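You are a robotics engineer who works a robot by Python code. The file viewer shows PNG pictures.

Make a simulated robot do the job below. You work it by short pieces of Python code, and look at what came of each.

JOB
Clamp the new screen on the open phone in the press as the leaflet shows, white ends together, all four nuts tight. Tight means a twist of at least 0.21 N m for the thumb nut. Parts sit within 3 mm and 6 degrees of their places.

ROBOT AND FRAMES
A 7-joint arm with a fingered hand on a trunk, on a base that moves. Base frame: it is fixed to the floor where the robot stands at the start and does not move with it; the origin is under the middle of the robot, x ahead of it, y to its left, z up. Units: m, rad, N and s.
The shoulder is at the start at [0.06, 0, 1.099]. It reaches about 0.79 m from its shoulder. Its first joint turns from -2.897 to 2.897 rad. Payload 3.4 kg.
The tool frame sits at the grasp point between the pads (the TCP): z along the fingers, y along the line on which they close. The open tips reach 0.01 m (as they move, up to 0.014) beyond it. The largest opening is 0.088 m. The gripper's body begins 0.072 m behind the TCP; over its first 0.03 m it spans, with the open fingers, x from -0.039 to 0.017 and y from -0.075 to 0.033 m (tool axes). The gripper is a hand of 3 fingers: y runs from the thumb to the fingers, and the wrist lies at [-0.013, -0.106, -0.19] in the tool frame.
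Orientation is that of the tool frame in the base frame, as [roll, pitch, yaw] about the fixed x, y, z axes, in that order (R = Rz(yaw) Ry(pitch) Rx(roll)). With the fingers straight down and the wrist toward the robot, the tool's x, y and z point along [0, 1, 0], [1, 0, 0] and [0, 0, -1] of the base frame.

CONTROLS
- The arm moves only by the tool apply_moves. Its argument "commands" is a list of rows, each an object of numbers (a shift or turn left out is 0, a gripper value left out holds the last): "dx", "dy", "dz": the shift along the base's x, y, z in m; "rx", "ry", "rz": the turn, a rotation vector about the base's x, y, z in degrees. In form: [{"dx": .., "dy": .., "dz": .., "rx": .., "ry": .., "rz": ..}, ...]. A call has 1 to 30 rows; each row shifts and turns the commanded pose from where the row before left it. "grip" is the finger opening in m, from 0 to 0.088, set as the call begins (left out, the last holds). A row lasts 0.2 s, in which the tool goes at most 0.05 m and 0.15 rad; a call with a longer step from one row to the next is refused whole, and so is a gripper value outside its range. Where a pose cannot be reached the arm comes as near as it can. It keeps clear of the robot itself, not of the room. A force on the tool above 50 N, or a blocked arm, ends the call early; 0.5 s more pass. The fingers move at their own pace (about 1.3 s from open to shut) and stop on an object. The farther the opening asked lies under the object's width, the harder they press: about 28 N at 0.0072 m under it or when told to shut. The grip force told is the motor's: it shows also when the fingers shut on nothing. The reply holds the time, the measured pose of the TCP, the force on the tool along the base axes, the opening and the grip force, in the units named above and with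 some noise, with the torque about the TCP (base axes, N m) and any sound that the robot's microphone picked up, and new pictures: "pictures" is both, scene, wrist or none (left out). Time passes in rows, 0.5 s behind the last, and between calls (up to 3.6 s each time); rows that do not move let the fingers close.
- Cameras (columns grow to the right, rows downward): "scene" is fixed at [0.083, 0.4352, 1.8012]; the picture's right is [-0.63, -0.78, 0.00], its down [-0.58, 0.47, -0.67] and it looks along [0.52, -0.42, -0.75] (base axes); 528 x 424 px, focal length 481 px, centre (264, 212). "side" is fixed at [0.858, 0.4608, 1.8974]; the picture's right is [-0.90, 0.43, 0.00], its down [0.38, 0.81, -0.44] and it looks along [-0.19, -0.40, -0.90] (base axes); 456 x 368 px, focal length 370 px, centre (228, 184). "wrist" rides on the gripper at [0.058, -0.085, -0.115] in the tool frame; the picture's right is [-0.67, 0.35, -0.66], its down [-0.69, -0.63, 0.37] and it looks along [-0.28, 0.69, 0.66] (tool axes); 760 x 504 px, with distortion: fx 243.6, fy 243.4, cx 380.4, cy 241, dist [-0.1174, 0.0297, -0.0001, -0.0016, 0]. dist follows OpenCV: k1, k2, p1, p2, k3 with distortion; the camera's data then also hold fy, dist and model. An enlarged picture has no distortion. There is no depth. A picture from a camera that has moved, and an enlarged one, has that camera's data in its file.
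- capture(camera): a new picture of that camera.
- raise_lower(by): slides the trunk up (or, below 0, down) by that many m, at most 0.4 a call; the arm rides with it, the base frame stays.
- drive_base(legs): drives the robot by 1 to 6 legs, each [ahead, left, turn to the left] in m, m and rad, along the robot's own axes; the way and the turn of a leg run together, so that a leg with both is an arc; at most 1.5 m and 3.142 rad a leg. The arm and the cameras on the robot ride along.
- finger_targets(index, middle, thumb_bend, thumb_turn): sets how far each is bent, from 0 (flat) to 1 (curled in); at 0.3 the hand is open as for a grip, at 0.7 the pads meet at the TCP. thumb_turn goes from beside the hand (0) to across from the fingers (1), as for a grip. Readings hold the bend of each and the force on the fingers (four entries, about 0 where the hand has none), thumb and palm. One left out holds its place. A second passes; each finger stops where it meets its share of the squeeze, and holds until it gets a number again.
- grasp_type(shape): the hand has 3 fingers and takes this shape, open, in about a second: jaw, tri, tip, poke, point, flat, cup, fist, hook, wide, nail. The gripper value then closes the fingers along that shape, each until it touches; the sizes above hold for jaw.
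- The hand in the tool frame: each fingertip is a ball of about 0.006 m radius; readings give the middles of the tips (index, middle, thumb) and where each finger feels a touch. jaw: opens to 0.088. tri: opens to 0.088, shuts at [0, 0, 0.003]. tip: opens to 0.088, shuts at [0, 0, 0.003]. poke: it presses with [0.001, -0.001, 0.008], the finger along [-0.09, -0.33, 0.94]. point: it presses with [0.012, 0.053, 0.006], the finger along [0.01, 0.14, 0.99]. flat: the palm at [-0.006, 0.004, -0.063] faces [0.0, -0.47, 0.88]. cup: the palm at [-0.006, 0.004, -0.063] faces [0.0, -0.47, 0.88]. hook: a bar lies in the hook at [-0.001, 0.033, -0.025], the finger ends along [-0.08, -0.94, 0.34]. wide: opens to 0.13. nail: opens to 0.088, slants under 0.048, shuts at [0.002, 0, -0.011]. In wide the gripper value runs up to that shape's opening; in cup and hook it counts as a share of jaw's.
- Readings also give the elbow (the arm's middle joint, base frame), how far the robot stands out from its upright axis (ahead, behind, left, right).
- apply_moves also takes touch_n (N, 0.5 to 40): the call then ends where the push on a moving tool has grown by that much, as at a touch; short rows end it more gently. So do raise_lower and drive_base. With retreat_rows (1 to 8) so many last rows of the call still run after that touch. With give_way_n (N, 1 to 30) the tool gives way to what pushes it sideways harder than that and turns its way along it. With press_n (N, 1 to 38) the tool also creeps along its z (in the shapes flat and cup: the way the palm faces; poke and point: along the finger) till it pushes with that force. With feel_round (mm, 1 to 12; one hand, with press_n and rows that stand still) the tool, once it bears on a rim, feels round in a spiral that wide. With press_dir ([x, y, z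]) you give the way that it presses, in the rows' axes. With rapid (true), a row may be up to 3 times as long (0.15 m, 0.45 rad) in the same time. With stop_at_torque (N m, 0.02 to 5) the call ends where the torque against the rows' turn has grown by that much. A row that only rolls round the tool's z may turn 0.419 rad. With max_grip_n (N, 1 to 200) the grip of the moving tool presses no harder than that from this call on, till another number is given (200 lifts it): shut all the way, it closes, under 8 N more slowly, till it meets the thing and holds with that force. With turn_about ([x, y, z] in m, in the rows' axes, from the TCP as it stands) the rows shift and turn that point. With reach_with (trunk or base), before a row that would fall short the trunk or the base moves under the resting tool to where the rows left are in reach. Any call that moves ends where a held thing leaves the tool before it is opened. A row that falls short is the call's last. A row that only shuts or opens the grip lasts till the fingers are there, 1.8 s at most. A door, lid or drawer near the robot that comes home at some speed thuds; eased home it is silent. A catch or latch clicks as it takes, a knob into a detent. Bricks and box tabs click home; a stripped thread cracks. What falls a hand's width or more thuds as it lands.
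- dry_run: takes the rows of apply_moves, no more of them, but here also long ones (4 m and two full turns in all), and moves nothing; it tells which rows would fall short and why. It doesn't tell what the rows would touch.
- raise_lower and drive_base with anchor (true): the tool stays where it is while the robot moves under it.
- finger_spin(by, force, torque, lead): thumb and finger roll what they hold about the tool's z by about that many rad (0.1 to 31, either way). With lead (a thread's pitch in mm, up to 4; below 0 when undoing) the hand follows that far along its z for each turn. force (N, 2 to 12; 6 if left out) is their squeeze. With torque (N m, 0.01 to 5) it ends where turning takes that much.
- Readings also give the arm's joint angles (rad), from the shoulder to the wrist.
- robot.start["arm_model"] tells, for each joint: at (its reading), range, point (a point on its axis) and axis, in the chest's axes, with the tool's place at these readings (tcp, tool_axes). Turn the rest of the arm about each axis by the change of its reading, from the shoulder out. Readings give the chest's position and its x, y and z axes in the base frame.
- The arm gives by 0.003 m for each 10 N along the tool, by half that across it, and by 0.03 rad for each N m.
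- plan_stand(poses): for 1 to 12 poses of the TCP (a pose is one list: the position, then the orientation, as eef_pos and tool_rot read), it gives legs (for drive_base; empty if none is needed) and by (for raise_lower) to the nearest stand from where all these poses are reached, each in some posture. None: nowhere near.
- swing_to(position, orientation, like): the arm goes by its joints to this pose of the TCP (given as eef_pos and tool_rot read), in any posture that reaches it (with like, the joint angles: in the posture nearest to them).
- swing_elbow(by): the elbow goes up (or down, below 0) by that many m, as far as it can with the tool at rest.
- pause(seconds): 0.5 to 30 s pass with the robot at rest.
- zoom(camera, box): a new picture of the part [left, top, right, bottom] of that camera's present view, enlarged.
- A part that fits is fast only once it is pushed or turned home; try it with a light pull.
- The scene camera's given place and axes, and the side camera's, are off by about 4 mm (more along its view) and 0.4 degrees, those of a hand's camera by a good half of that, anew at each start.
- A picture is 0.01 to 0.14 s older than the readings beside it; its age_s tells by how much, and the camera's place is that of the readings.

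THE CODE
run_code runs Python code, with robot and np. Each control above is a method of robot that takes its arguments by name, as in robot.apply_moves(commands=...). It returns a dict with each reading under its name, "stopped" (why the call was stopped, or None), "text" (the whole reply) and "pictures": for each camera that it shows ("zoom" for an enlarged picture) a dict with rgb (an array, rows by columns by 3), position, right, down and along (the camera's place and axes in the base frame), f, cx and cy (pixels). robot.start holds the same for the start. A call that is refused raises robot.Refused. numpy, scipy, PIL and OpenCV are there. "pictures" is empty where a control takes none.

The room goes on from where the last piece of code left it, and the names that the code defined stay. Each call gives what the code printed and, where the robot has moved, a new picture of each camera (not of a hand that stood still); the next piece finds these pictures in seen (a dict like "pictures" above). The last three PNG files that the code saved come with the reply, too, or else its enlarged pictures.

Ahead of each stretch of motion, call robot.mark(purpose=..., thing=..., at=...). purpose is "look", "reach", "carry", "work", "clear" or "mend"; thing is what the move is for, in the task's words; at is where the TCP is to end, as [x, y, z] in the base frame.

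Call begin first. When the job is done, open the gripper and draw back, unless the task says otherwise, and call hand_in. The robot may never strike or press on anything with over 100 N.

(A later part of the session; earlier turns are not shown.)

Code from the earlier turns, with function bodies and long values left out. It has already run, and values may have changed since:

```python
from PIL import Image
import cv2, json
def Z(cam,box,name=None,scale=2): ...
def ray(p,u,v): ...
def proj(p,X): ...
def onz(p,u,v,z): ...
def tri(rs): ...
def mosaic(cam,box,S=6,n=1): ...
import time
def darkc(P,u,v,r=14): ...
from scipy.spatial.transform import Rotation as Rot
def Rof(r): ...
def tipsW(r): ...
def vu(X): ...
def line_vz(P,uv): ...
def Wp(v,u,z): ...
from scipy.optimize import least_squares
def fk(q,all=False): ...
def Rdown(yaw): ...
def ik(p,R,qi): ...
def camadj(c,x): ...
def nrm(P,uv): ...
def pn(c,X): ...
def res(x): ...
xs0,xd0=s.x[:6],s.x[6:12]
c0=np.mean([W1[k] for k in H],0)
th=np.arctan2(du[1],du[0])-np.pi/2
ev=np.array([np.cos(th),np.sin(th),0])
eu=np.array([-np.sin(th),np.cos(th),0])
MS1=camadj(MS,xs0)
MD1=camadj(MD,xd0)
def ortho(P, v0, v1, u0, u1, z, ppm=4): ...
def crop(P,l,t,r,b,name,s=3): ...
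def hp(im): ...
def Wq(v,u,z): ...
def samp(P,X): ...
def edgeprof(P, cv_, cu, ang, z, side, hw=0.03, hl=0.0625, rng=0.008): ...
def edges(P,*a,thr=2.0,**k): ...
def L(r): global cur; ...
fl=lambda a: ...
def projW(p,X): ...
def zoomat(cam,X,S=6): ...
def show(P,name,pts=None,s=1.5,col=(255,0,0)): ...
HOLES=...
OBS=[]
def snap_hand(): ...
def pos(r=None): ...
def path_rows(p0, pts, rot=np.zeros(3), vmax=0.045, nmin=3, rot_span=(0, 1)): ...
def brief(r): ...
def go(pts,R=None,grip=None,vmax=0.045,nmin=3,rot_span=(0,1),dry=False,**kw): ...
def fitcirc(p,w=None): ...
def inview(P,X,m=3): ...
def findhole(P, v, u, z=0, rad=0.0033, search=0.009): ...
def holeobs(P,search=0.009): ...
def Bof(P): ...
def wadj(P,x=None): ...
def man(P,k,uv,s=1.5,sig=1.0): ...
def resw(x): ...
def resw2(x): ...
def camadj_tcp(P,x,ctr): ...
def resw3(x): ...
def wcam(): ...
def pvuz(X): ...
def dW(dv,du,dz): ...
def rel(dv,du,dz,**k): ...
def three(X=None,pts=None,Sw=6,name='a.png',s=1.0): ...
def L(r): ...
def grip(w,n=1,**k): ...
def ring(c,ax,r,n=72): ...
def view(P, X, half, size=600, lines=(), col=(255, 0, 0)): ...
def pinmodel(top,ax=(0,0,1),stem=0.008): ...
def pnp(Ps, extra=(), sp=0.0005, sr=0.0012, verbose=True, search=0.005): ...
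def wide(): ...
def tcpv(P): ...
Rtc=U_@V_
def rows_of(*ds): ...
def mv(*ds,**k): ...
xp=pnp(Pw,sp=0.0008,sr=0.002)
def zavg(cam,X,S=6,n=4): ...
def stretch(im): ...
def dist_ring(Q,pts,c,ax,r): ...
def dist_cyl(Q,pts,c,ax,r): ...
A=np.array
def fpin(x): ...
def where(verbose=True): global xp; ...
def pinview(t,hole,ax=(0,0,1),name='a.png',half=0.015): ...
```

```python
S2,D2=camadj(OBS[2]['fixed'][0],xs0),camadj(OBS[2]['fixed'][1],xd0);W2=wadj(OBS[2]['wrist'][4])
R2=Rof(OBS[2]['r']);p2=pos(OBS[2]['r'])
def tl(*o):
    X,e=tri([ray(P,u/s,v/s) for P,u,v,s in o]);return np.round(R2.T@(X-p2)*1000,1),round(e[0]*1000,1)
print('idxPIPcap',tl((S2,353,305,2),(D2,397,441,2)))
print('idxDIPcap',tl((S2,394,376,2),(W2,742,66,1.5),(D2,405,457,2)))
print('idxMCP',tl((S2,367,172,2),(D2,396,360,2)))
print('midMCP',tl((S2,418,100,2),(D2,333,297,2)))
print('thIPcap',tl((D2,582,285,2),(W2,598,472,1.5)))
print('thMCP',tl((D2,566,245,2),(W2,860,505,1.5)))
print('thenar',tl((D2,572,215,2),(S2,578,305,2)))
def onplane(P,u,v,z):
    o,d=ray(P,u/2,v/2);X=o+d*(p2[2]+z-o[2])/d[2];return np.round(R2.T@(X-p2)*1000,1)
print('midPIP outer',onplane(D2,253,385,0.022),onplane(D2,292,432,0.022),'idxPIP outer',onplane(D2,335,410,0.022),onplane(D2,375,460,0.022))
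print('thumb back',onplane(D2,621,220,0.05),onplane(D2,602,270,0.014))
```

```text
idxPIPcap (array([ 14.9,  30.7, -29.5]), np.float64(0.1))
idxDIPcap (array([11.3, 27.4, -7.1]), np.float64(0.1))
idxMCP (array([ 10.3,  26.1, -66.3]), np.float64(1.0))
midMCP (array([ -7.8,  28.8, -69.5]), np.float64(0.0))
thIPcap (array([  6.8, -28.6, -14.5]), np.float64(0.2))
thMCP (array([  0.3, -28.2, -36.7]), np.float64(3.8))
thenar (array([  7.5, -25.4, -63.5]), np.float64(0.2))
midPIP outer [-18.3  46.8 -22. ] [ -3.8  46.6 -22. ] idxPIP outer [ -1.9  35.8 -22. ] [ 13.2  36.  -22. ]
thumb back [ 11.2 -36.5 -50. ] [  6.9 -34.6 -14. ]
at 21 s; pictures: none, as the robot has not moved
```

```python
ZM=-0.01387
def ortho_g(P,v0,v1,u0,u1,z,res=0.0004):
    V,U=np.meshgrid(np.arange(v0,v1,res),np.arange(u0,u1,res),indexing='ij')
    X=Wq(V,U,np.full(V.shape,z));q=proj(P,X).astype(np.float32);dep=(X-P['position'])@P['along']
    im=cv2.remap(P['rgb'],q[...,0],q[...,1],cv2.INTER_LINEAR,borderValue=(0,0,0));im[dep<0.02]=0
    return im
MB=(-0.08,0.24,-0.312,0.312);RES=0.0004
def matfeat(im,P=None):
    g=im.astype(np.float32)+1;s=g.sum(2)
    r,b=g[...,0]/s,g[...,2]/s
    m=(r>0.345)&(r<0.41)&(b>0.245)&(b<0.325)&(s>200)
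    lg=np.log(s);h=cv2.GaussianBlur(lg,(0,0),1.2)-cv2.GaussianBlur(lg,(0,0),5)
    m&=np.abs(h)<0.06
    m=cv2.erode(m.astype(np.uint8),np.ones((13,13),np.uint8))
    return h*m,m
refS=ortho_g(MS1,*MB,ZM);refD=ortho_g(MD1,*MB,ZM)
hS,mS=matfeat(refS);hD,mD=matfeat(refD)
mR=mS&mD; hR=(hS+hD)/2*mR
vv=np.arange(MB[0],MB[1],RES)[:,None];uu=np.arange(MB[2],MB[3],RES)[None,:]
mR=mR*(~((vv>0.088)&(vv<0.118)&(np.abs(uu)<0.095)));hR=hR*mR
def matobs(P,sr=14,hs_=35,step=50,thr=0.55):
    h,m=matfeat(ortho_g(P,*MB,ZM));out=[]
    for i in range(hs_+sr,h.shape[0]-hs_-sr,step):
        for j in range(hs_+sr,h.shape[1]-hs_-sr,step):
            a=mR[i-hs_:i+hs_+1,j-hs_:j+hs_+1]
            if a.mean()<0.7 or m[i-hs_:i+hs_+1,j-hs_:j+hs_+1].mean()<0.8: continue
            c=cv2.matchTemplate(h[i-hs_-sr:i+hs_+sr+1,j-hs_-sr:j+hs_+sr+1].astype(np.float32),hR[i-hs_:i+hs_+1,j-hs_:j+hs_+1].astype(np.float32),cv2.TM_CCOEFF_NORMED)
            y,x=np.unravel_index(c.argmax(),c.shape)
            if c[y,x]<thr or min(y,x)<1 or max(y,x)>2*sr-1: continue
            cy_=2*c[y,x]-c[y-1,x]-c[y+1,x];cx_=2*c[y,x]-c[y,x-1]-c[y,x+1]
            if min(cy_,cx_)<0.012: continue
            dy=y-sr+(c[y+1,x]-c[y-1,x])/2/cy_;dx=x-sr+(c[y,x+1]-c[y,x-1])/2/cx_
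            v,u=MB[0]+i*RES,MB[2]+j*RES;X=Wq(v,u,ZM)
            out.append((P,X,pn(P,Wq(v+dy*RES,u+dx*RES,ZM)),0.00015/np.linalg.norm(X-P['position'])))
    return out
def wide():
    return [wadj(robot.zoom(camera='wrist',box=b)['pictures']['zoom']) for b in([110,200,414,402],[130,40,434,242],[290,290,594,492])]
def where(verbose=True):
    global xp,Xc,Rc
    Pw=wide();ex=sum([matobs(P) for P in Pw],[])
    xp=pnp(Pw,ex,sp=0.001,sr=0.002,verbose=verbose);P=camadj(Pw[0],xp);Xc=tcpv(P);Rc=Bof(P)@Rtc.T
    rv=Rot.from_matrix(Rc@Rdown(th).T).as_rotvec()
    print('tcp by camera',np.round(pvuz(Xc)*1000,2),'rot',np.round(np.degrees([rv@ev,rv@eu,rv[2]]),2));return Xc
t0=time.time();where();print(time.time()-t0)
Pw=wide();ex=sum([matobs(camadj(P,xp)) for P in Pw],[])
print(len(ex),np.round([np.r_[pvuz(X)[:2]*1000,(pn(P,X)-n)/s] for P,X,n,s in ex],1)[::3])
Image.fromarray(np.hstack([np.clip(hR*3000+128,0,255).astype(np.uint8)[::-2,::-2],np.clip(matfeat(ortho_g(Pw[1],*MB,ZM))[0]*3000+128,0,255).astype(np.uint8)[::-2,::-2]])).save('a.png')
```

```text
pnp 30 [ 0.1  -0.67  0.11 -2.58  0.02 -1.09] cost 13.3
tcp by camera [ 34.19 -32.8   10.03] rot [-0.24 -0.19 -0.15]
6.132772445678711
26 [[  59.6  107.6   -0.1    0.5]
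 [  79.6  127.6   -0.1    0.4]
 [  99.6  147.6   -0.2    0.3]
 [ 139.6  -12.4   -0.4    0.3]
 [ 159.6    7.6    0.    -0.1]
 [ 159.6  147.6    0.1   -0.1]
 [ 199.6    7.6    0.2    0.2]
 [ 219.6   27.6    0.5   -0. ]
 [  99.6 -172.4   -1.3   -0.3]]
at 21 s; pictures: a.png
```

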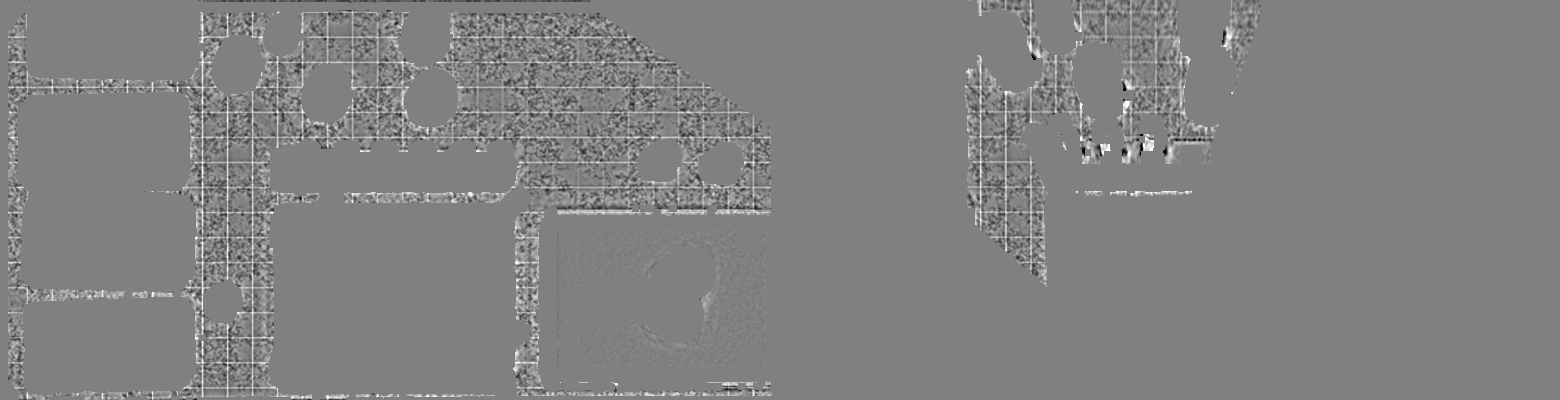

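```python
mR=mR*(~((vv<0.075)&(uu<-0.11)));hR=hR*mR
def goto(pts,R=None,grip=None,pre=0,vmax=0.035,nmin=3,rot_span=(0,1),post=(),start=None,**kw):
    # pts: control points in the world, planned from the camera's estimate of the tool place
    rot=np.zeros(3) if R is None else Rot.from_matrix(R@Rof(cur).T).as_rotvec()
    if np.linalg.norm(rot)<0.004: rot*=0
    rows=[{'dx':0.0}]*pre+path_rows(Xc if start is None else start,pts,rot,vmax,nmin,rot_span)+rows_of(*post)
    if grip is not None: kw['grip']=grip
    kw.setdefault('pictures','none')
    r=L(robot.apply_moves(commands=rows,**kw)); brief(r); return r
def Rz(deg): return Rdown(th+np.radians(deg))
def toolofs(deg,x,y):
    a=np.radians(deg);return np.array([y*np.cos(a)-x*np.sin(a),y*np.sin(a)+x*np.cos(a)])
PINOFF=(-0.0028,0.0018)
def pin_tcp(v,u,z,deg=0):
    o=toolofs(deg,*PINOFF);return Wq(v-o[0],u-o[1],z)
def up(X,z): return np.array([X[0],X[1],c0[2]+z])
robot.mark(purpose='clear',thing='first locating pin',at=fl(Xc))
grip(0.026)
tg=pin_tcp(0.10295,-0.045,0.0078)
robot.mark(purpose='reach',thing='second locating pin',at=fl(tg))
goto([up(Xc,0.03),up(Xc,0.042),up(tg,0.042),up(tg,0.03),tg],vmax=0.03)
where();print(pvuz(tg)*1000)
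Qs=pinview(Wq(0.036,-0.036,0.016),HOLES['h_xm'],name='b.png')
v3=three(pts=[Wq(0.10295,-0.045,0.0126)])
```

```text
t 22.0 vuz [ 33.8 -33.4  10.6] rot(v,u,z)deg [-0.06 -0.32 -0.16] F [-0.1  0.4  0.3] Tq [-0.01, 0.01, -0.02] w 0.0282 gf 0.0 ff [0.0, 0.0, 0.0, 0.1, 0.0, 0.0] stop None
   tips [[5.1, 19.5, 3.3], [-9.0, 19.1, 3.1], [-0.1, -20.6, 2.1]] q [0.241, 0.185, 0.051, 2.046, 0.382, 0.288, -0.525]
   >> mean force: [-0.9, 0.67, -0.42]
   >> joints allow a turn about the tool's z of: [0.0, -2.618]
t 23.9 vuz [102.6 -42.5   9.6] rot(v,u,z)deg [-0.06 -0.32 -0.16] F [ 0.3  0.2 -0.6] Tq [0.0, -0.03, 0.0] w 0.0282 gf 0.1 ff [0.0, 0.0, 0.0, 0.0, 0.0, 0.0] stop None
   tips [[5.1, 19.5, 3.3], [-9.0, 19.1, 3.1], [-0.1, -20.6, 2.1]] q [0.201, 0.415, 0.023, 1.728, 0.284, 0.37, -0.417]
   >> joints allow a turn about the tool's z of: [2.094, -1.571]
pnp 41 [-0.25  0.1  -0.83 -1.1  -0.36 -1.36] cost 4.5
tcp by camera [102.53 -42.96   9.55] rot [-0.28 -0.27 -0.14]
[101.15 -42.2    7.8 ]
at 24 s; pictures: scene, wrist, side, b.png, a.png
```

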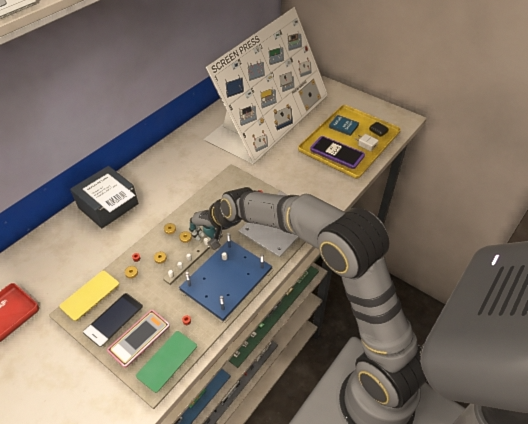

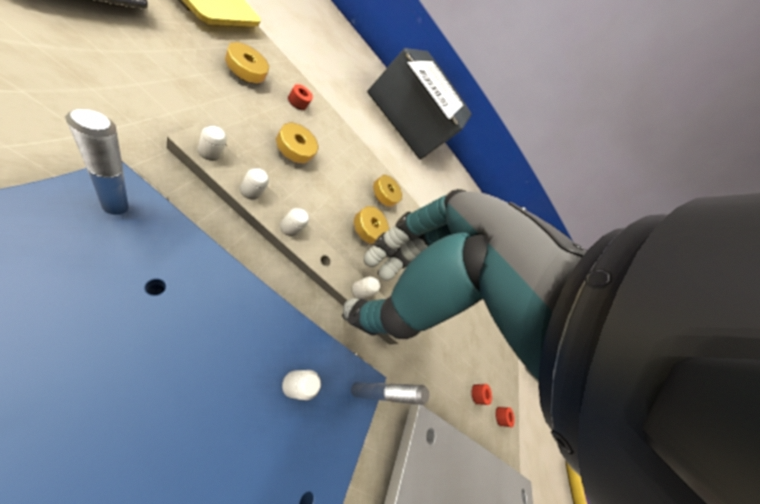

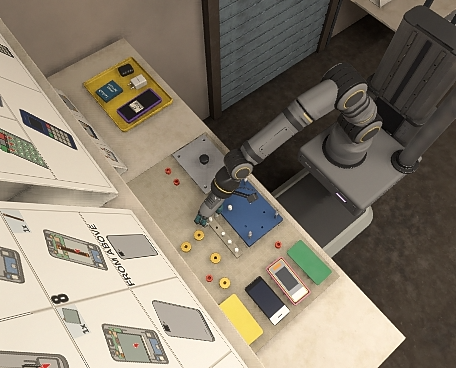

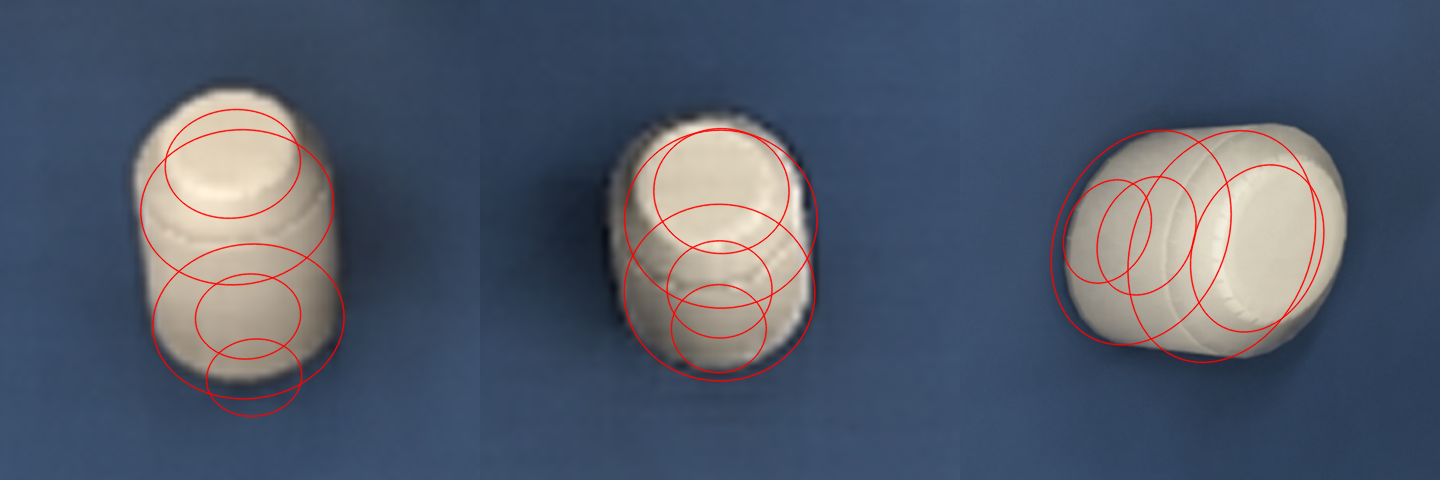

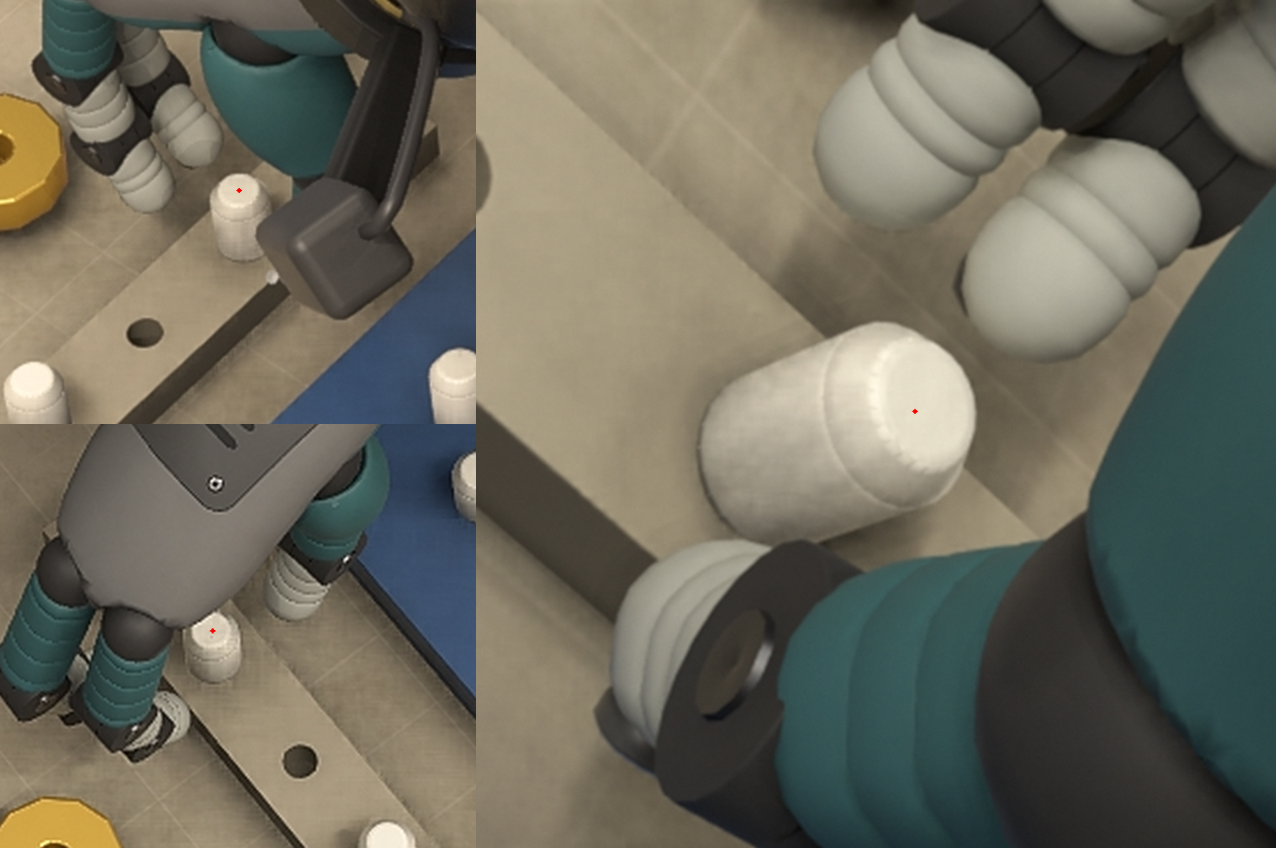

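```python
def baseshift():
    out=[]
    for cam in('scene','side'):
        for X in ([Wq(0,-0.03,0),Wq(0,0.04,0)]):
            P=zavg(cam,X,n=1)
            out+=[(cam[:2],k,np.round((f[0]-X_[:2])*1000,2).tolist()) for k,X_,n,f in holeobs(P,0.004)]
    print(out)
baseshift()
def pinmodel(top,ax=(0,0,1),stem=0.006,Hh=0.017):
    ax=np.array(ax,float)/np.linalg.norm(ax)
    return [ring(top,ax,0.004),ring(top-0.0035*ax,ax,0.006),ring(top-Hh*ax,ax,0.006)]+([ring(top-(Hh+stem)*ax,ax,0.003)] if stem else [])
ims=[]
for t in (Wq(0.10295,0.015,0.0129),Wq(0.036,-0.036,0.017)):
    X=t-[0,0,0.008];Ps=zavg('scene',X,n=2),zavg('side',X,n=2),camadj(zavg('wrist',X,n=1),xp)
    ims.append(np.hstack([view(P,X,0.012,420,pinmodel(t,stem=0))[0] for P in Ps]))
Image.fromarray(np.vstack(ims)).save('a.png')
```

```text
[('sc', 'h_m', [0.03, 0.08]), ('sc', 'h_nm', [0.07, -0.06]), ('sc', 'h_xp', [-0.03, 0.1]), ('sc', 'h_np', [0.07, 0.01]), ('sc', 'h_p', [0.01, -0.05]), ('sc', 'h_m', [0.03, 0.11]), ('sc', 'h_nm', [0.09, -0.02]), ('sc', 'h_xp', [-0.02, 0.11]), ('sc', 'h_np', [0.06, 0.05]), ('sc', 'h_p', [-0.0, 0.0]), ('si', 'h_xp', [-0.06, -0.04]), ('si', 'h_np', [0.0, 0.02]), ('si', 'h_p', [-0.02, -0.07]), ('si', 'h_xp', [-0.06, -0.05]), ('si', 'h_np', [0.0, 0.03]), ('si', 'h_p', [-0.02, -0.07])]
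at 24 s; pictures: a.png
```

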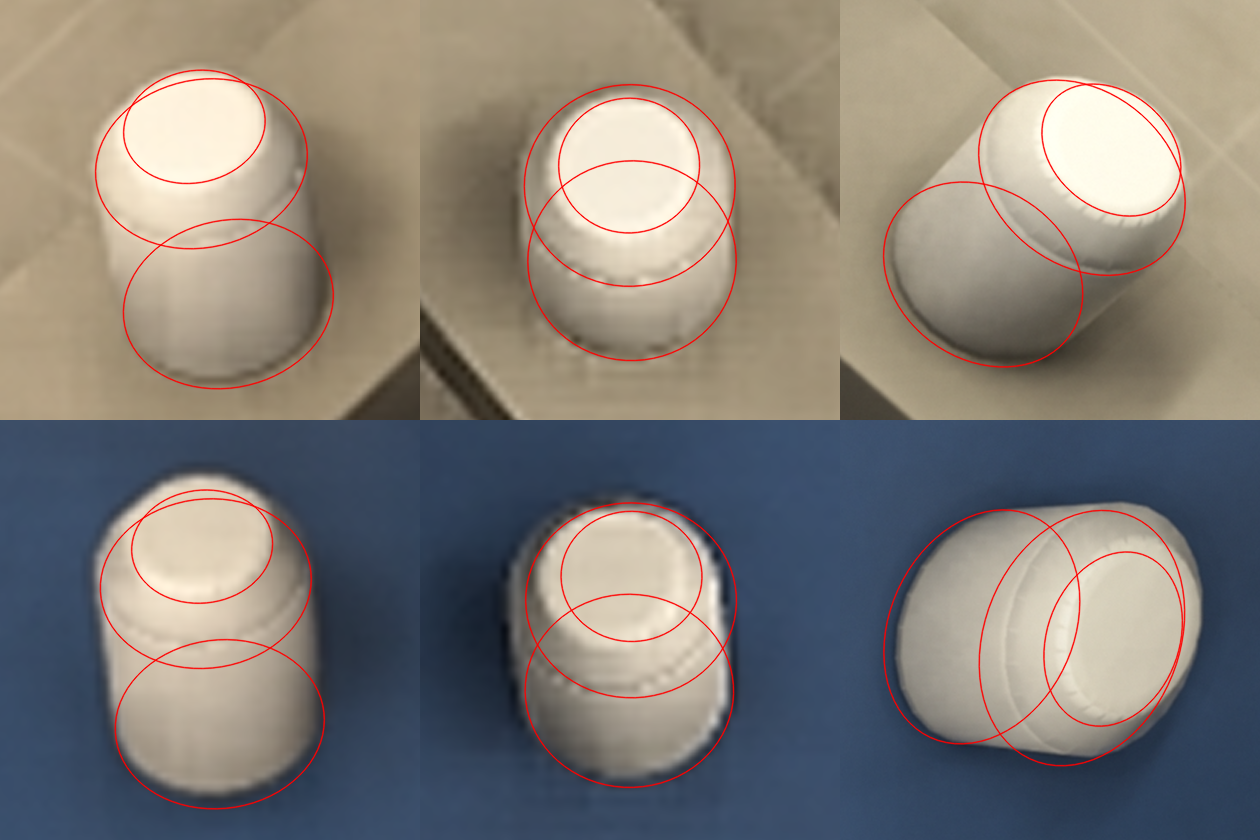

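```python
PINOFF=(-0.0026,0.0023)
def nudge(tg,n=1,**k):
    d=tg-Xc;rows=[dict(dx=float(d[0]/n),dy=float(d[1]/n),dz=float(d[2]/n))]*n
    k.setdefault('pictures','none');r=L(robot.apply_moves(commands=rows,**k));brief(r);return r
tg=pin_tcp(0.10295,-0.045,0.0080)
nudge(tg)
grip(0.0,max_grip_n=12)
where();print(pvuz(tg)*1000)
Qs=pinview(Wq(0.10295,-0.045,0.0129),(0.103,-0.045),half=0.013)
```

```text
t 24.4 vuz [101.2 -42.8   7. ] rot(v,u,z)deg [-0.06 -0.32 -0.16] F [ 0.   0.1 -0.5] Tq [0.0, 0.03, 0.02] w 0.0282 gf 0.1 ff [0.1, 0.0, 0.1, 0.0, 0.1, 0.1] stop None
   tips [[5.1, 19.5, 3.3], [-9.0, 19.1, 3.1], [-0.1, -20.6, 2.1]] q [0.202, 0.414, 0.024, 1.738, 0.288, 0.361, -0.421]
   >> joints allow a turn about the tool's z of: [2.094, -1.745]
t 26.1 vuz [101.4 -42.6   7.3] rot(v,u,z)deg [-0.06 -0.32 -0.16] F [ 0.9 -0.3  0.5] Tq [0.0, 0.01, -0.01] w 0.0008 gf 8.3 ff [4.8, 5.4, 0.0, 0.0, 7.0, 0.0] stop None
   tips [[4.0, 6.4, 3.3], [-9.1, 10.0, 4.4], [0.2, -7.5, 2.9]] q [0.202, 0.414, 0.024, 1.738, 0.288, 0.361, -0.421]
   >> mean force: [0.36, 0.16, 0.05]
   >> touch: [[0.0015, 0.0046, 0.004], [-0.0083, 0.0051, 0.0034], [-0.003, -0.0052, 0.0025]]
   >> joints allow a turn about the tool's z of: [2.094, -1.745]
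pnp 41 [-1.51  1.19 -1.56 -1.19 -1.04  0.23] cost 6.1
tcp by camera [101.03 -42.18   7.03] rot [-0.25 -0.31 -0.17]
[100.65 -42.4    8.  ]
at 26 s; pictures: scene, wrist, side, a.png
```

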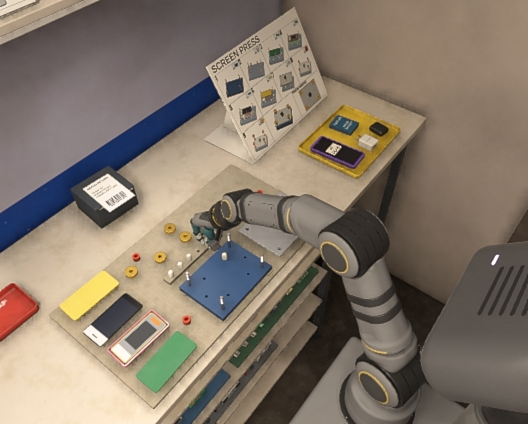

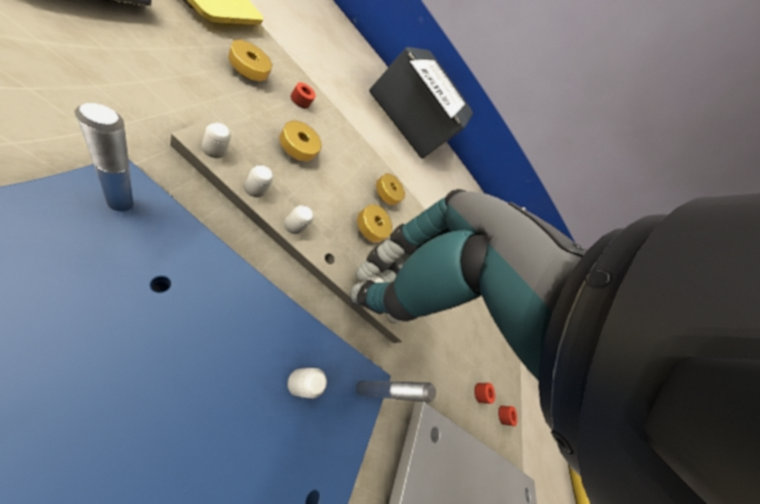

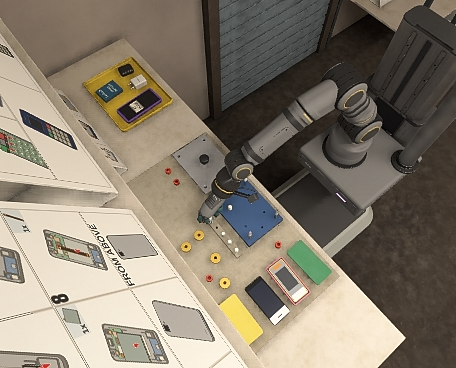

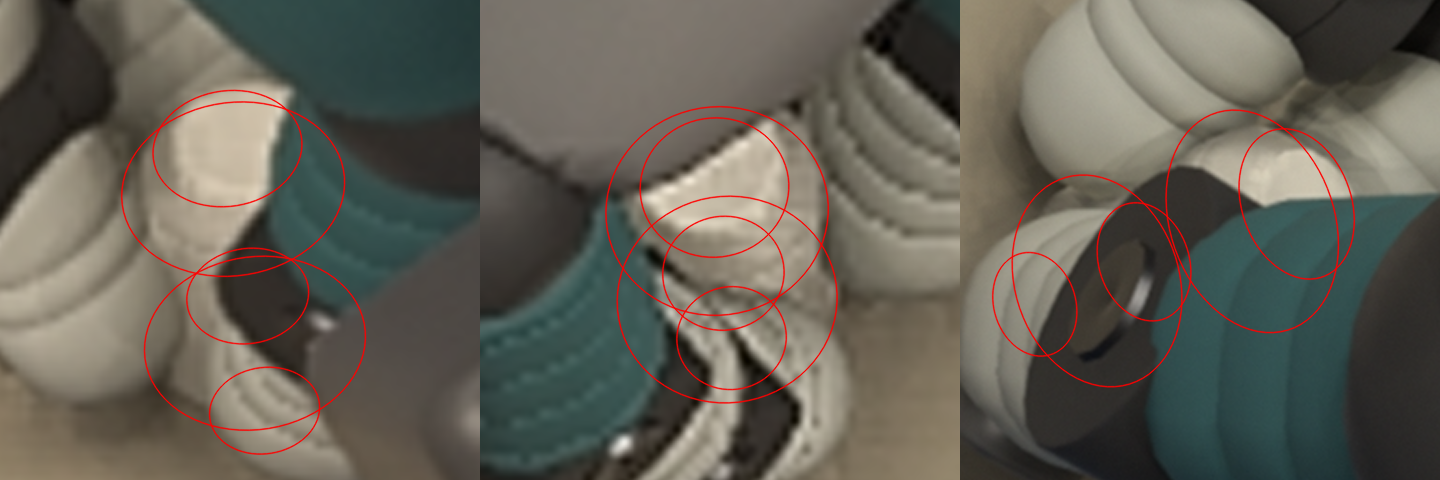

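```python
tg=pin_tcp(-0.036,-0.036,0.0215)
robot.mark(purpose='carry',thing='second locating pin',at=fl(up(tg,0.0105)))
goto([up(Xc,0.025),up(Xc,0.045)+dW(-0.005,0.005,0),Wq(0.035,-0.026,0.055),up(tg,0.05),up(tg,0.033),tg],vmax=0.035)
where();print(pvuz(tg)*1000)
t=Xc+dW(0.0023,-0.003,0.0062);print(pvuz(t)*1000)
Qs=pinview(t,HOLES['h_nm'],half=0.015)
```

```text
t 28.5 vuz [-38.9 -34.6  20.5] rot(v,u,z)deg [-0.06 -0.32 -0.16] F [ 0.3 -0.3  0. ] Tq [-0.01, 0.03, 0.02] w 0.0017 gf 8.4 ff [7.7, 10.3, 0.0, 0.1, 6.5, 0.0] stop None
   tips [[3.5, 1.9, 2.2], [-10.3, 9.6, 3.0], [-0.2, -7.7, 1.8]] q [0.178, -0.089, -0.068, 2.328, 0.497, 0.302, -0.679]
   >> touch: [[0.0011, 0.0013, 0.0044], [-0.0076, 0.0078, 0.004], [-0.0021, -0.0035, 0.003]]
   >> joints allow a turn about the tool's z of: [0.0, 0.0]
pnp 27 [-0.39  0.42  0.09 -3.44 -0.55 -1.03] cost 5.5
tcp by camera [-39.83 -34.1   22.01] rot [-0.31 -0.28 -0.17]
[-38.3 -33.4  21.5]
[-37.5267 -37.1026  28.2055]
at 29 s; pictures: scene, wrist, side, a.png
```

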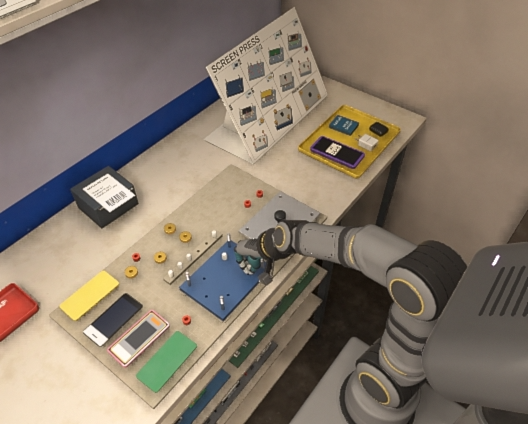

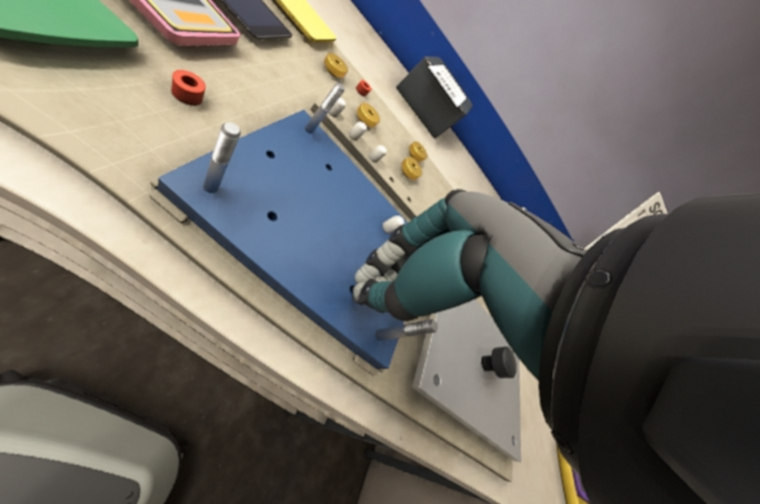

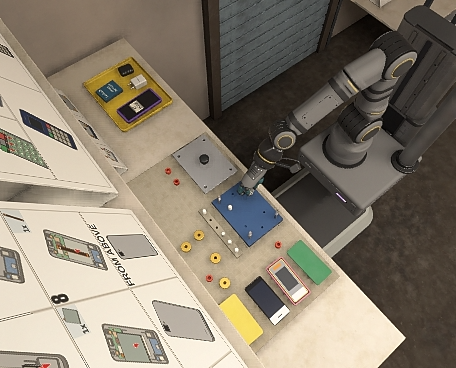

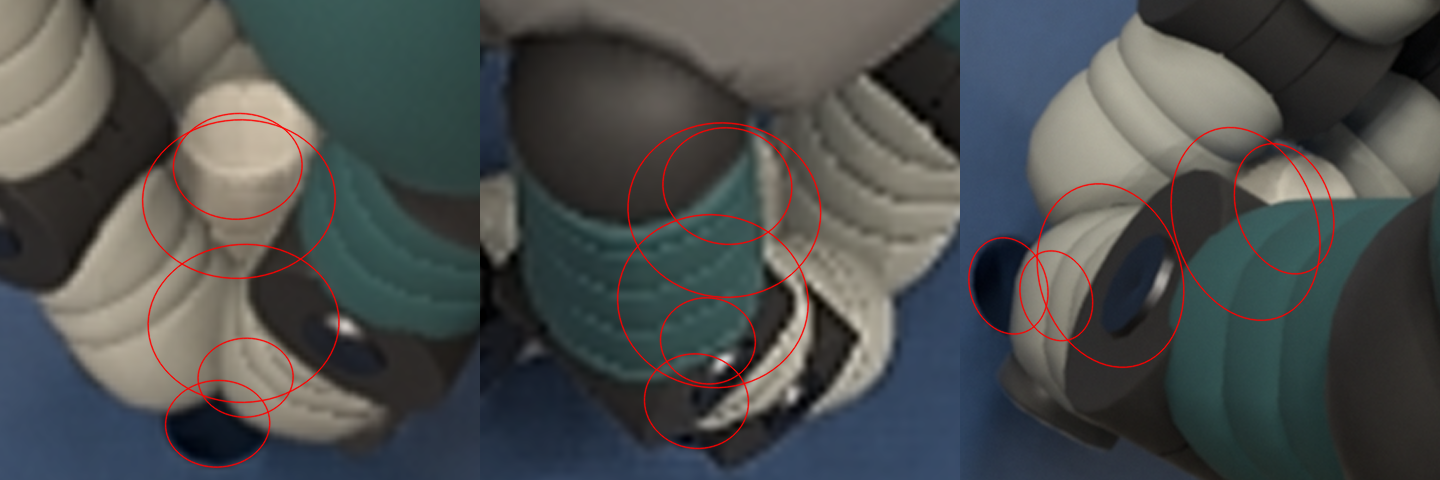

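```python
X=t-[0,0,0.006]
PS,PD,PW=zavg('scene',X),zavg('side',X),camadj(zavg('wrist',X),xp)
def stretch(im,a=50,g=1.5): return np.clip((im.astype(np.float32)-a)*g,0,255).astype(np.uint8)
VV=[view(P,X,0.015,600) for P in (PS,PD,PW)]
Image.fromarray(np.hstack([stretch(x[0]) for x in VV])).save('a.png')
```

```text
at 29 s; pictures: a.png
```

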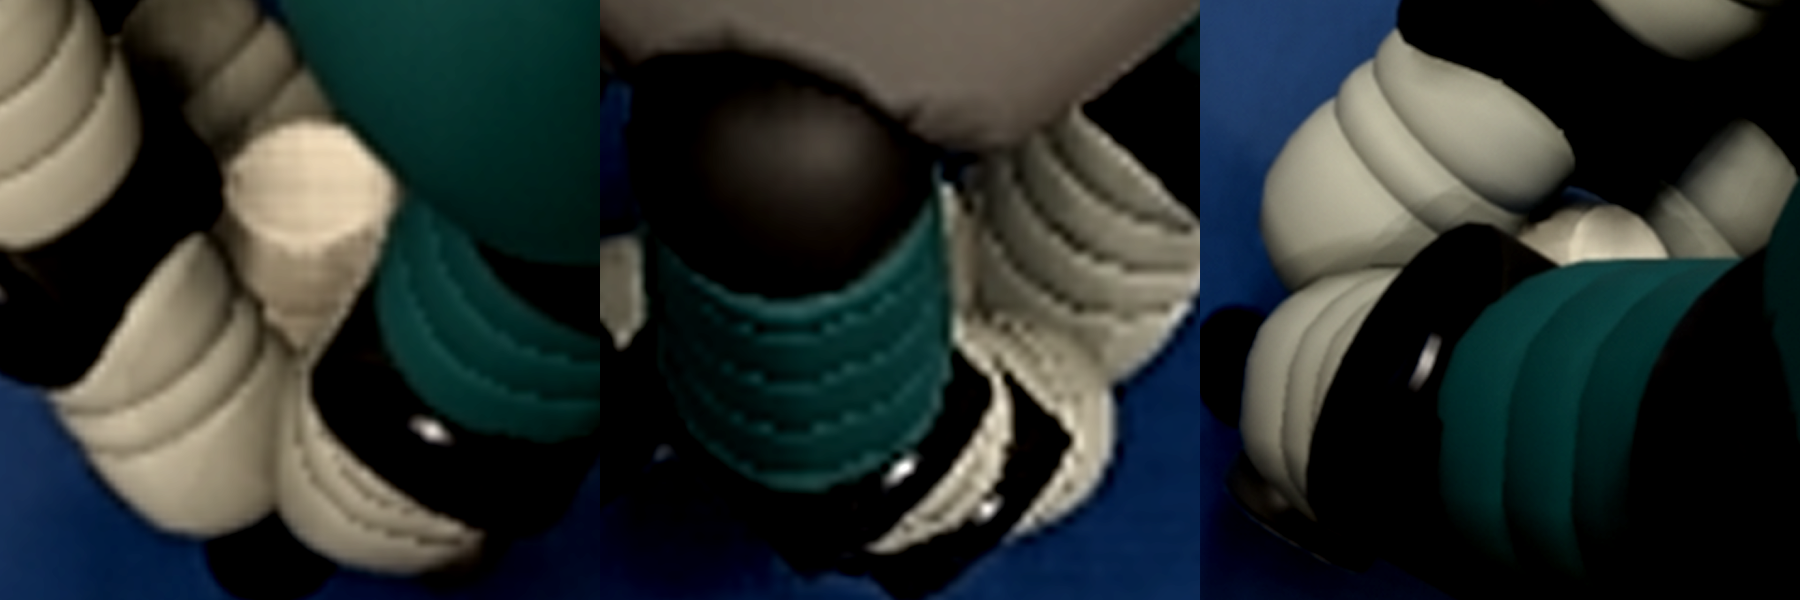

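```python
QS,QD,QW=[x[1] for x in VV]
def touches(r=None):
    r=r or cur
    ln=[l for l in r['text'].split('\n') if l.startswith('touch:')][0]
    return np.array(json.loads(ln[6:].replace('None','null')),dtype=object)
TW=[Xc+Rc@np.array(p,float) for p in touches()]
def fpin(x):
    top=Wq(*x[:3]);ax=dW(x[3],x[4],1);ax/=np.linalg.norm(ax);rt=0.004
    tt=[(np.linalg.norm(np.cross(p-top,ax))-0.006)/0.0008*3 for p in TW]
    return np.r_[dist_ring(QS,A([(230,190),(390,185),(310,120),(305,247)]),top,ax,rt),
      dist_ring(QW,A([(370,250),(378,215),(400,203),(440,220),(465,255)]),top,ax,rt),
      dist_cyl(QD,A([(372,250)]),top,ax,0.006)*0.5,dist_ring(QW,A([(325,232),(350,208)]),top-0.0035*ax,ax,0.006)*0.5,tt,x[3:5]*20]
s=least_squares(fpin,[-0.037,-0.039,0.029,0.03,0],x_scale=[1e-3]*3+[0.05,0.05],diff_step=1e-3);x=s.x;print(x*1000,np.round(s.fun))
top=Wq(*x[:3]);ax=dW(x[3],x[4],1);ax/=np.linalg.norm(ax);print('stem tip',pvuz(top-0.0227*ax)*1000)
V2=[view(P,X,0.015,480,pinmodel(top,ax)+[ring(Wq(-0.036,-0.036,0),(0,0,1),0.0033)]) for P in (PS,PD,PW)]
Image.fromarray(np.hstack([x[0] for x in V2])).save('a.png')
```

```text
[-36.3081 -39.6808  28.5279 160.2698  49.2134] [  2.   2.  -2.   3.  -3.   2.   5.   2.  -3.  -4. -13.  -4.   4.   0.   3.   3.   1.]
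stem tip [-39.8961 -40.7825   6.1404]
at 29 s; pictures: a.png
```

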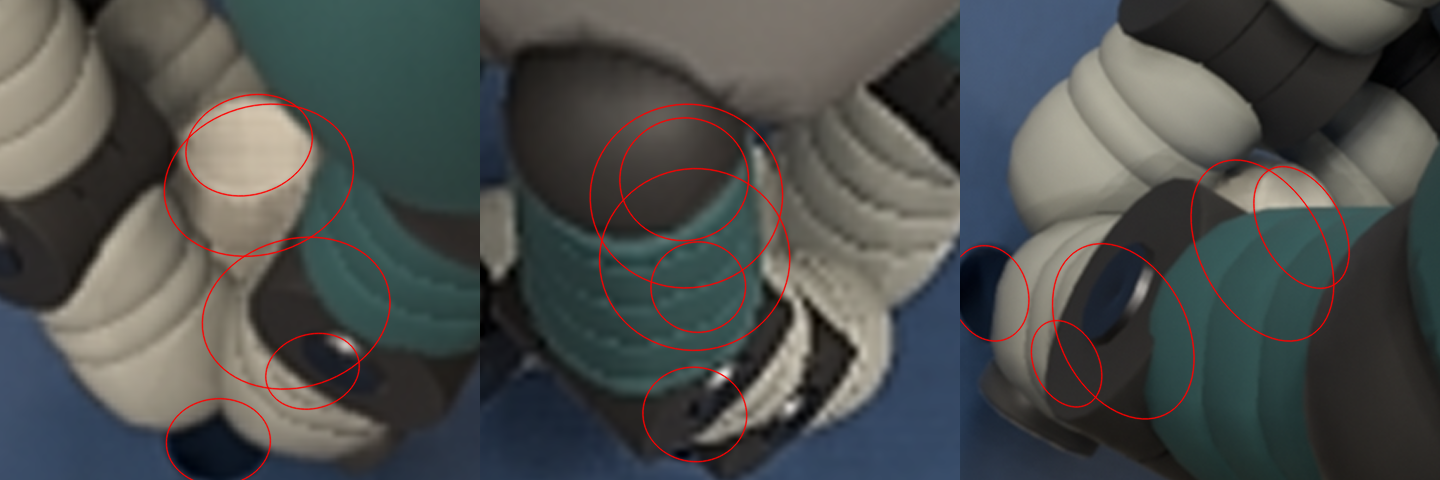

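```python
def rows_rot(ds):
    # (dv,du,dz, rot about v, about u, about z in degrees)
    out=[]
    for d in ds:
        d=list(d)+[0]*(6-len(d));w=dW(*d[:3]);q=dW(*d[3:6])
        out.append(dict(dx=float(w[0]),dy=float(w[1]),dz=float(w[2]),rx=float(q[0]),ry=float(q[1]),rz=float(q[2])))
    return out
def mv(*ds,**k):
    k.setdefault('pictures','none')
    r=L(robot.apply_moves(commands=rows_rot(ds),**k));brief(r);return r
r=mv((0.0008,0.002,-0.0005,0,-2,0),(0.0008,0.0019,-0.001,0,-2,0),(0,0,-0.002),(0,0,-0.002),(0,0,-0.002),(0,0,-0.002),touch_n=2.5)
where()
print(pvuz(np.mean([Xc+Rc@np.array(p,float) for p in touches()],0))*1000)
Qs=pinview(Wq(-0.036,-0.036,0.022),HOLES['h_nm'],half=0.015)
```

```text
t 30.2 vuz [-37.  -29.9  18.2] rot(v,u,z)deg [-0.12 -4.27 -0.15] F [ 0.1 -0.3  1.3] Tq [0.0, -0.04, 0.01] w 0.002 gf 9.8 ff [8.1, 13.4, 0.1, 0.1, 9.3, 0.0] stop stopped in row 6: the force on the tool changed by as much as was asked; the commanded pose now lies on the row's line, as far along as the tool got
   tips [[4.7, 2.0, 2.5], [-8.6, 9.8, 3.7], [-0.3, -6.6, 2.7]] q [0.091, -0.105, -0.147, 2.386, 0.75, 0.209, -0.93]
   >> touch: [[0.0018, 0.0017, 0.003], [-0.0065, 0.0068, 0.0043], [-0.0019, -0.0036, 0.0027]]
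   >> joints allow a turn about the tool's z of: [0.0, -3.665]
   >> stopped in row 6: the force on the tool changed by as much as was asked; the commanded pose now lies on the row's line, as far along as the tool got
pnp 27 [ 0.08 -0.04 -0.68 -2.65 -0.93 -1.09] cost 6.5
tcp by camera [-37.43 -30.11  17.93] rot [-0.37 -4.3  -0.21]
[-35.5622 -32.3356  14.7389]
at 30 s; pictures: scene, wrist, side, a.png
```

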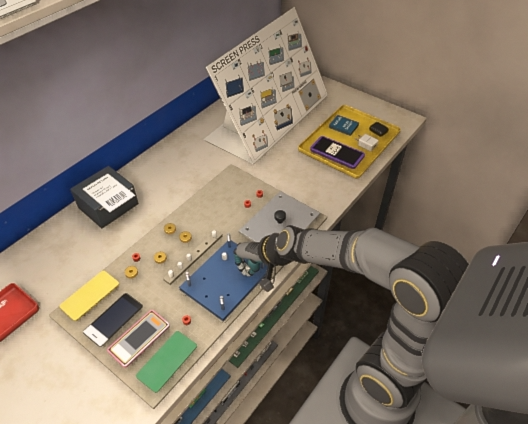

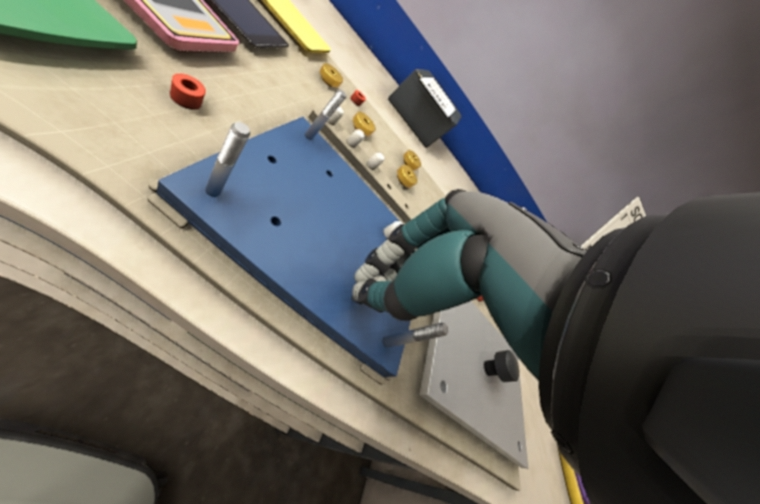

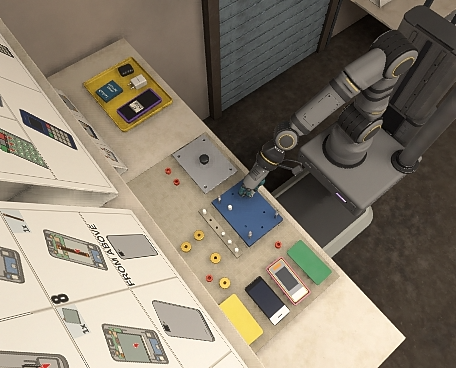

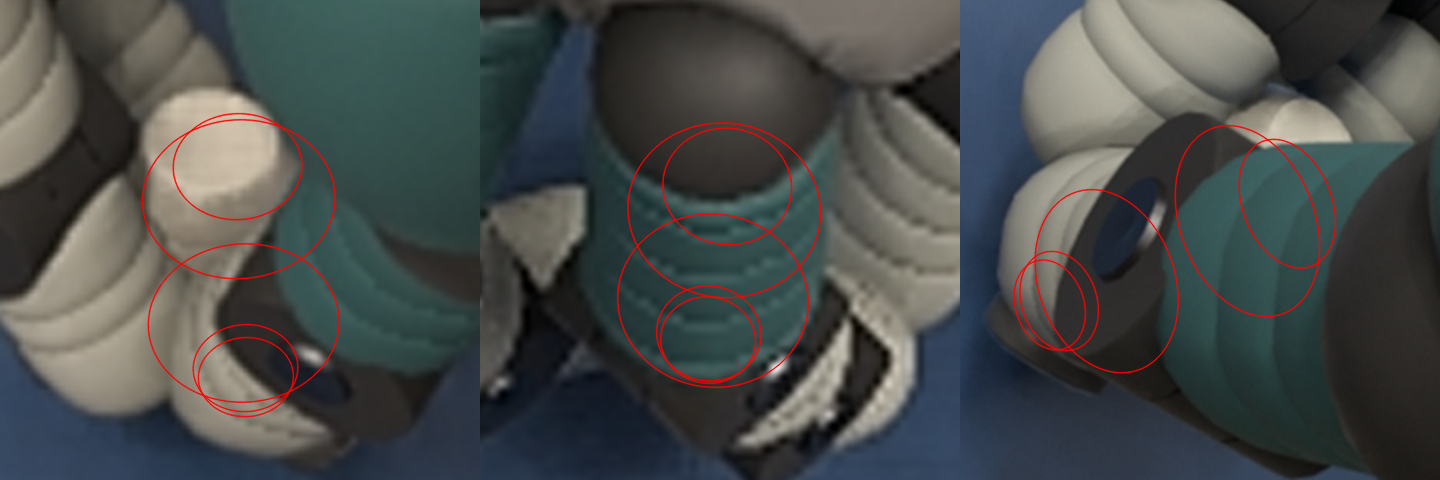

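```python
r=mv((-0.0002,-0.0009,0.0008),(-0.0003,-0.0009,0),(0,0,-0.0015),(0,0,-0.002),(0,0,-0.002),(0,0,-0.001),touch_n=2.5)
where()
def pinctr():
    p=np.array([np.array(p,float) for p in touches()]);c,r,_=fitcirc(p[:,:2]);X=Xc+Rc@np.r_[c,p[:,2].mean()]
    print('pin by touch: tool',np.round(c*1000,1),round(r*1000,1),'world',np.round(pvuz(X)*1000,1));return X
pinctr()
Qs=pinview(Wq(-0.036,-0.036,0.022),HOLES['h_nm'],half=0.015)
```

```text
t 31.9 vuz [-37.8 -33.2  15.8] rot(v,u,z)deg [-0.23 -4.16 -0.15] F [-0.4 -0.  -0.5] Tq [0.04, 0.02, 0.02] w 0.0011 gf 10.0 ff [3.3, 10.4, 0.1, 0.0, 9.9, 0.0] stop stopped in row 6: the force on the tool changed by as much as was asked; the commanded pose now lies on the row's line, as far along as the tool got
   tips [[4.9, 2.0, 3.4], [-9.5, 8.5, 3.7], [1.5, -5.3, 2.4]] q [0.08, -0.101, -0.164, 2.391, 0.784, 0.208, -0.969]
   >> touch: [[0.0007, 0.0007, 0.0034], [-0.0085, 0.0076, 0.003], [-0.0022, -0.0034, 0.0031]]
   >> joints allow a turn about the tool's z of: [0.0, -3.665]
   >> stopped in row 6: the force on the tool changed by as much as was asked; the commanded pose now lies on the row's line, as far along as the tool got
pnp 27 [ 0.37  0.58  0.13 -2.23 -1.33 -0.11] cost 5.5
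tcp by camera [-38.49 -31.81  15.79] rot [-0.34 -4.23 -0.19]
pin by touch: tool [-5.5  2. ] 6.3 world [-36.3 -37.3  12.8]
at 32 s; pictures: scene, wrist, side, a.png
```

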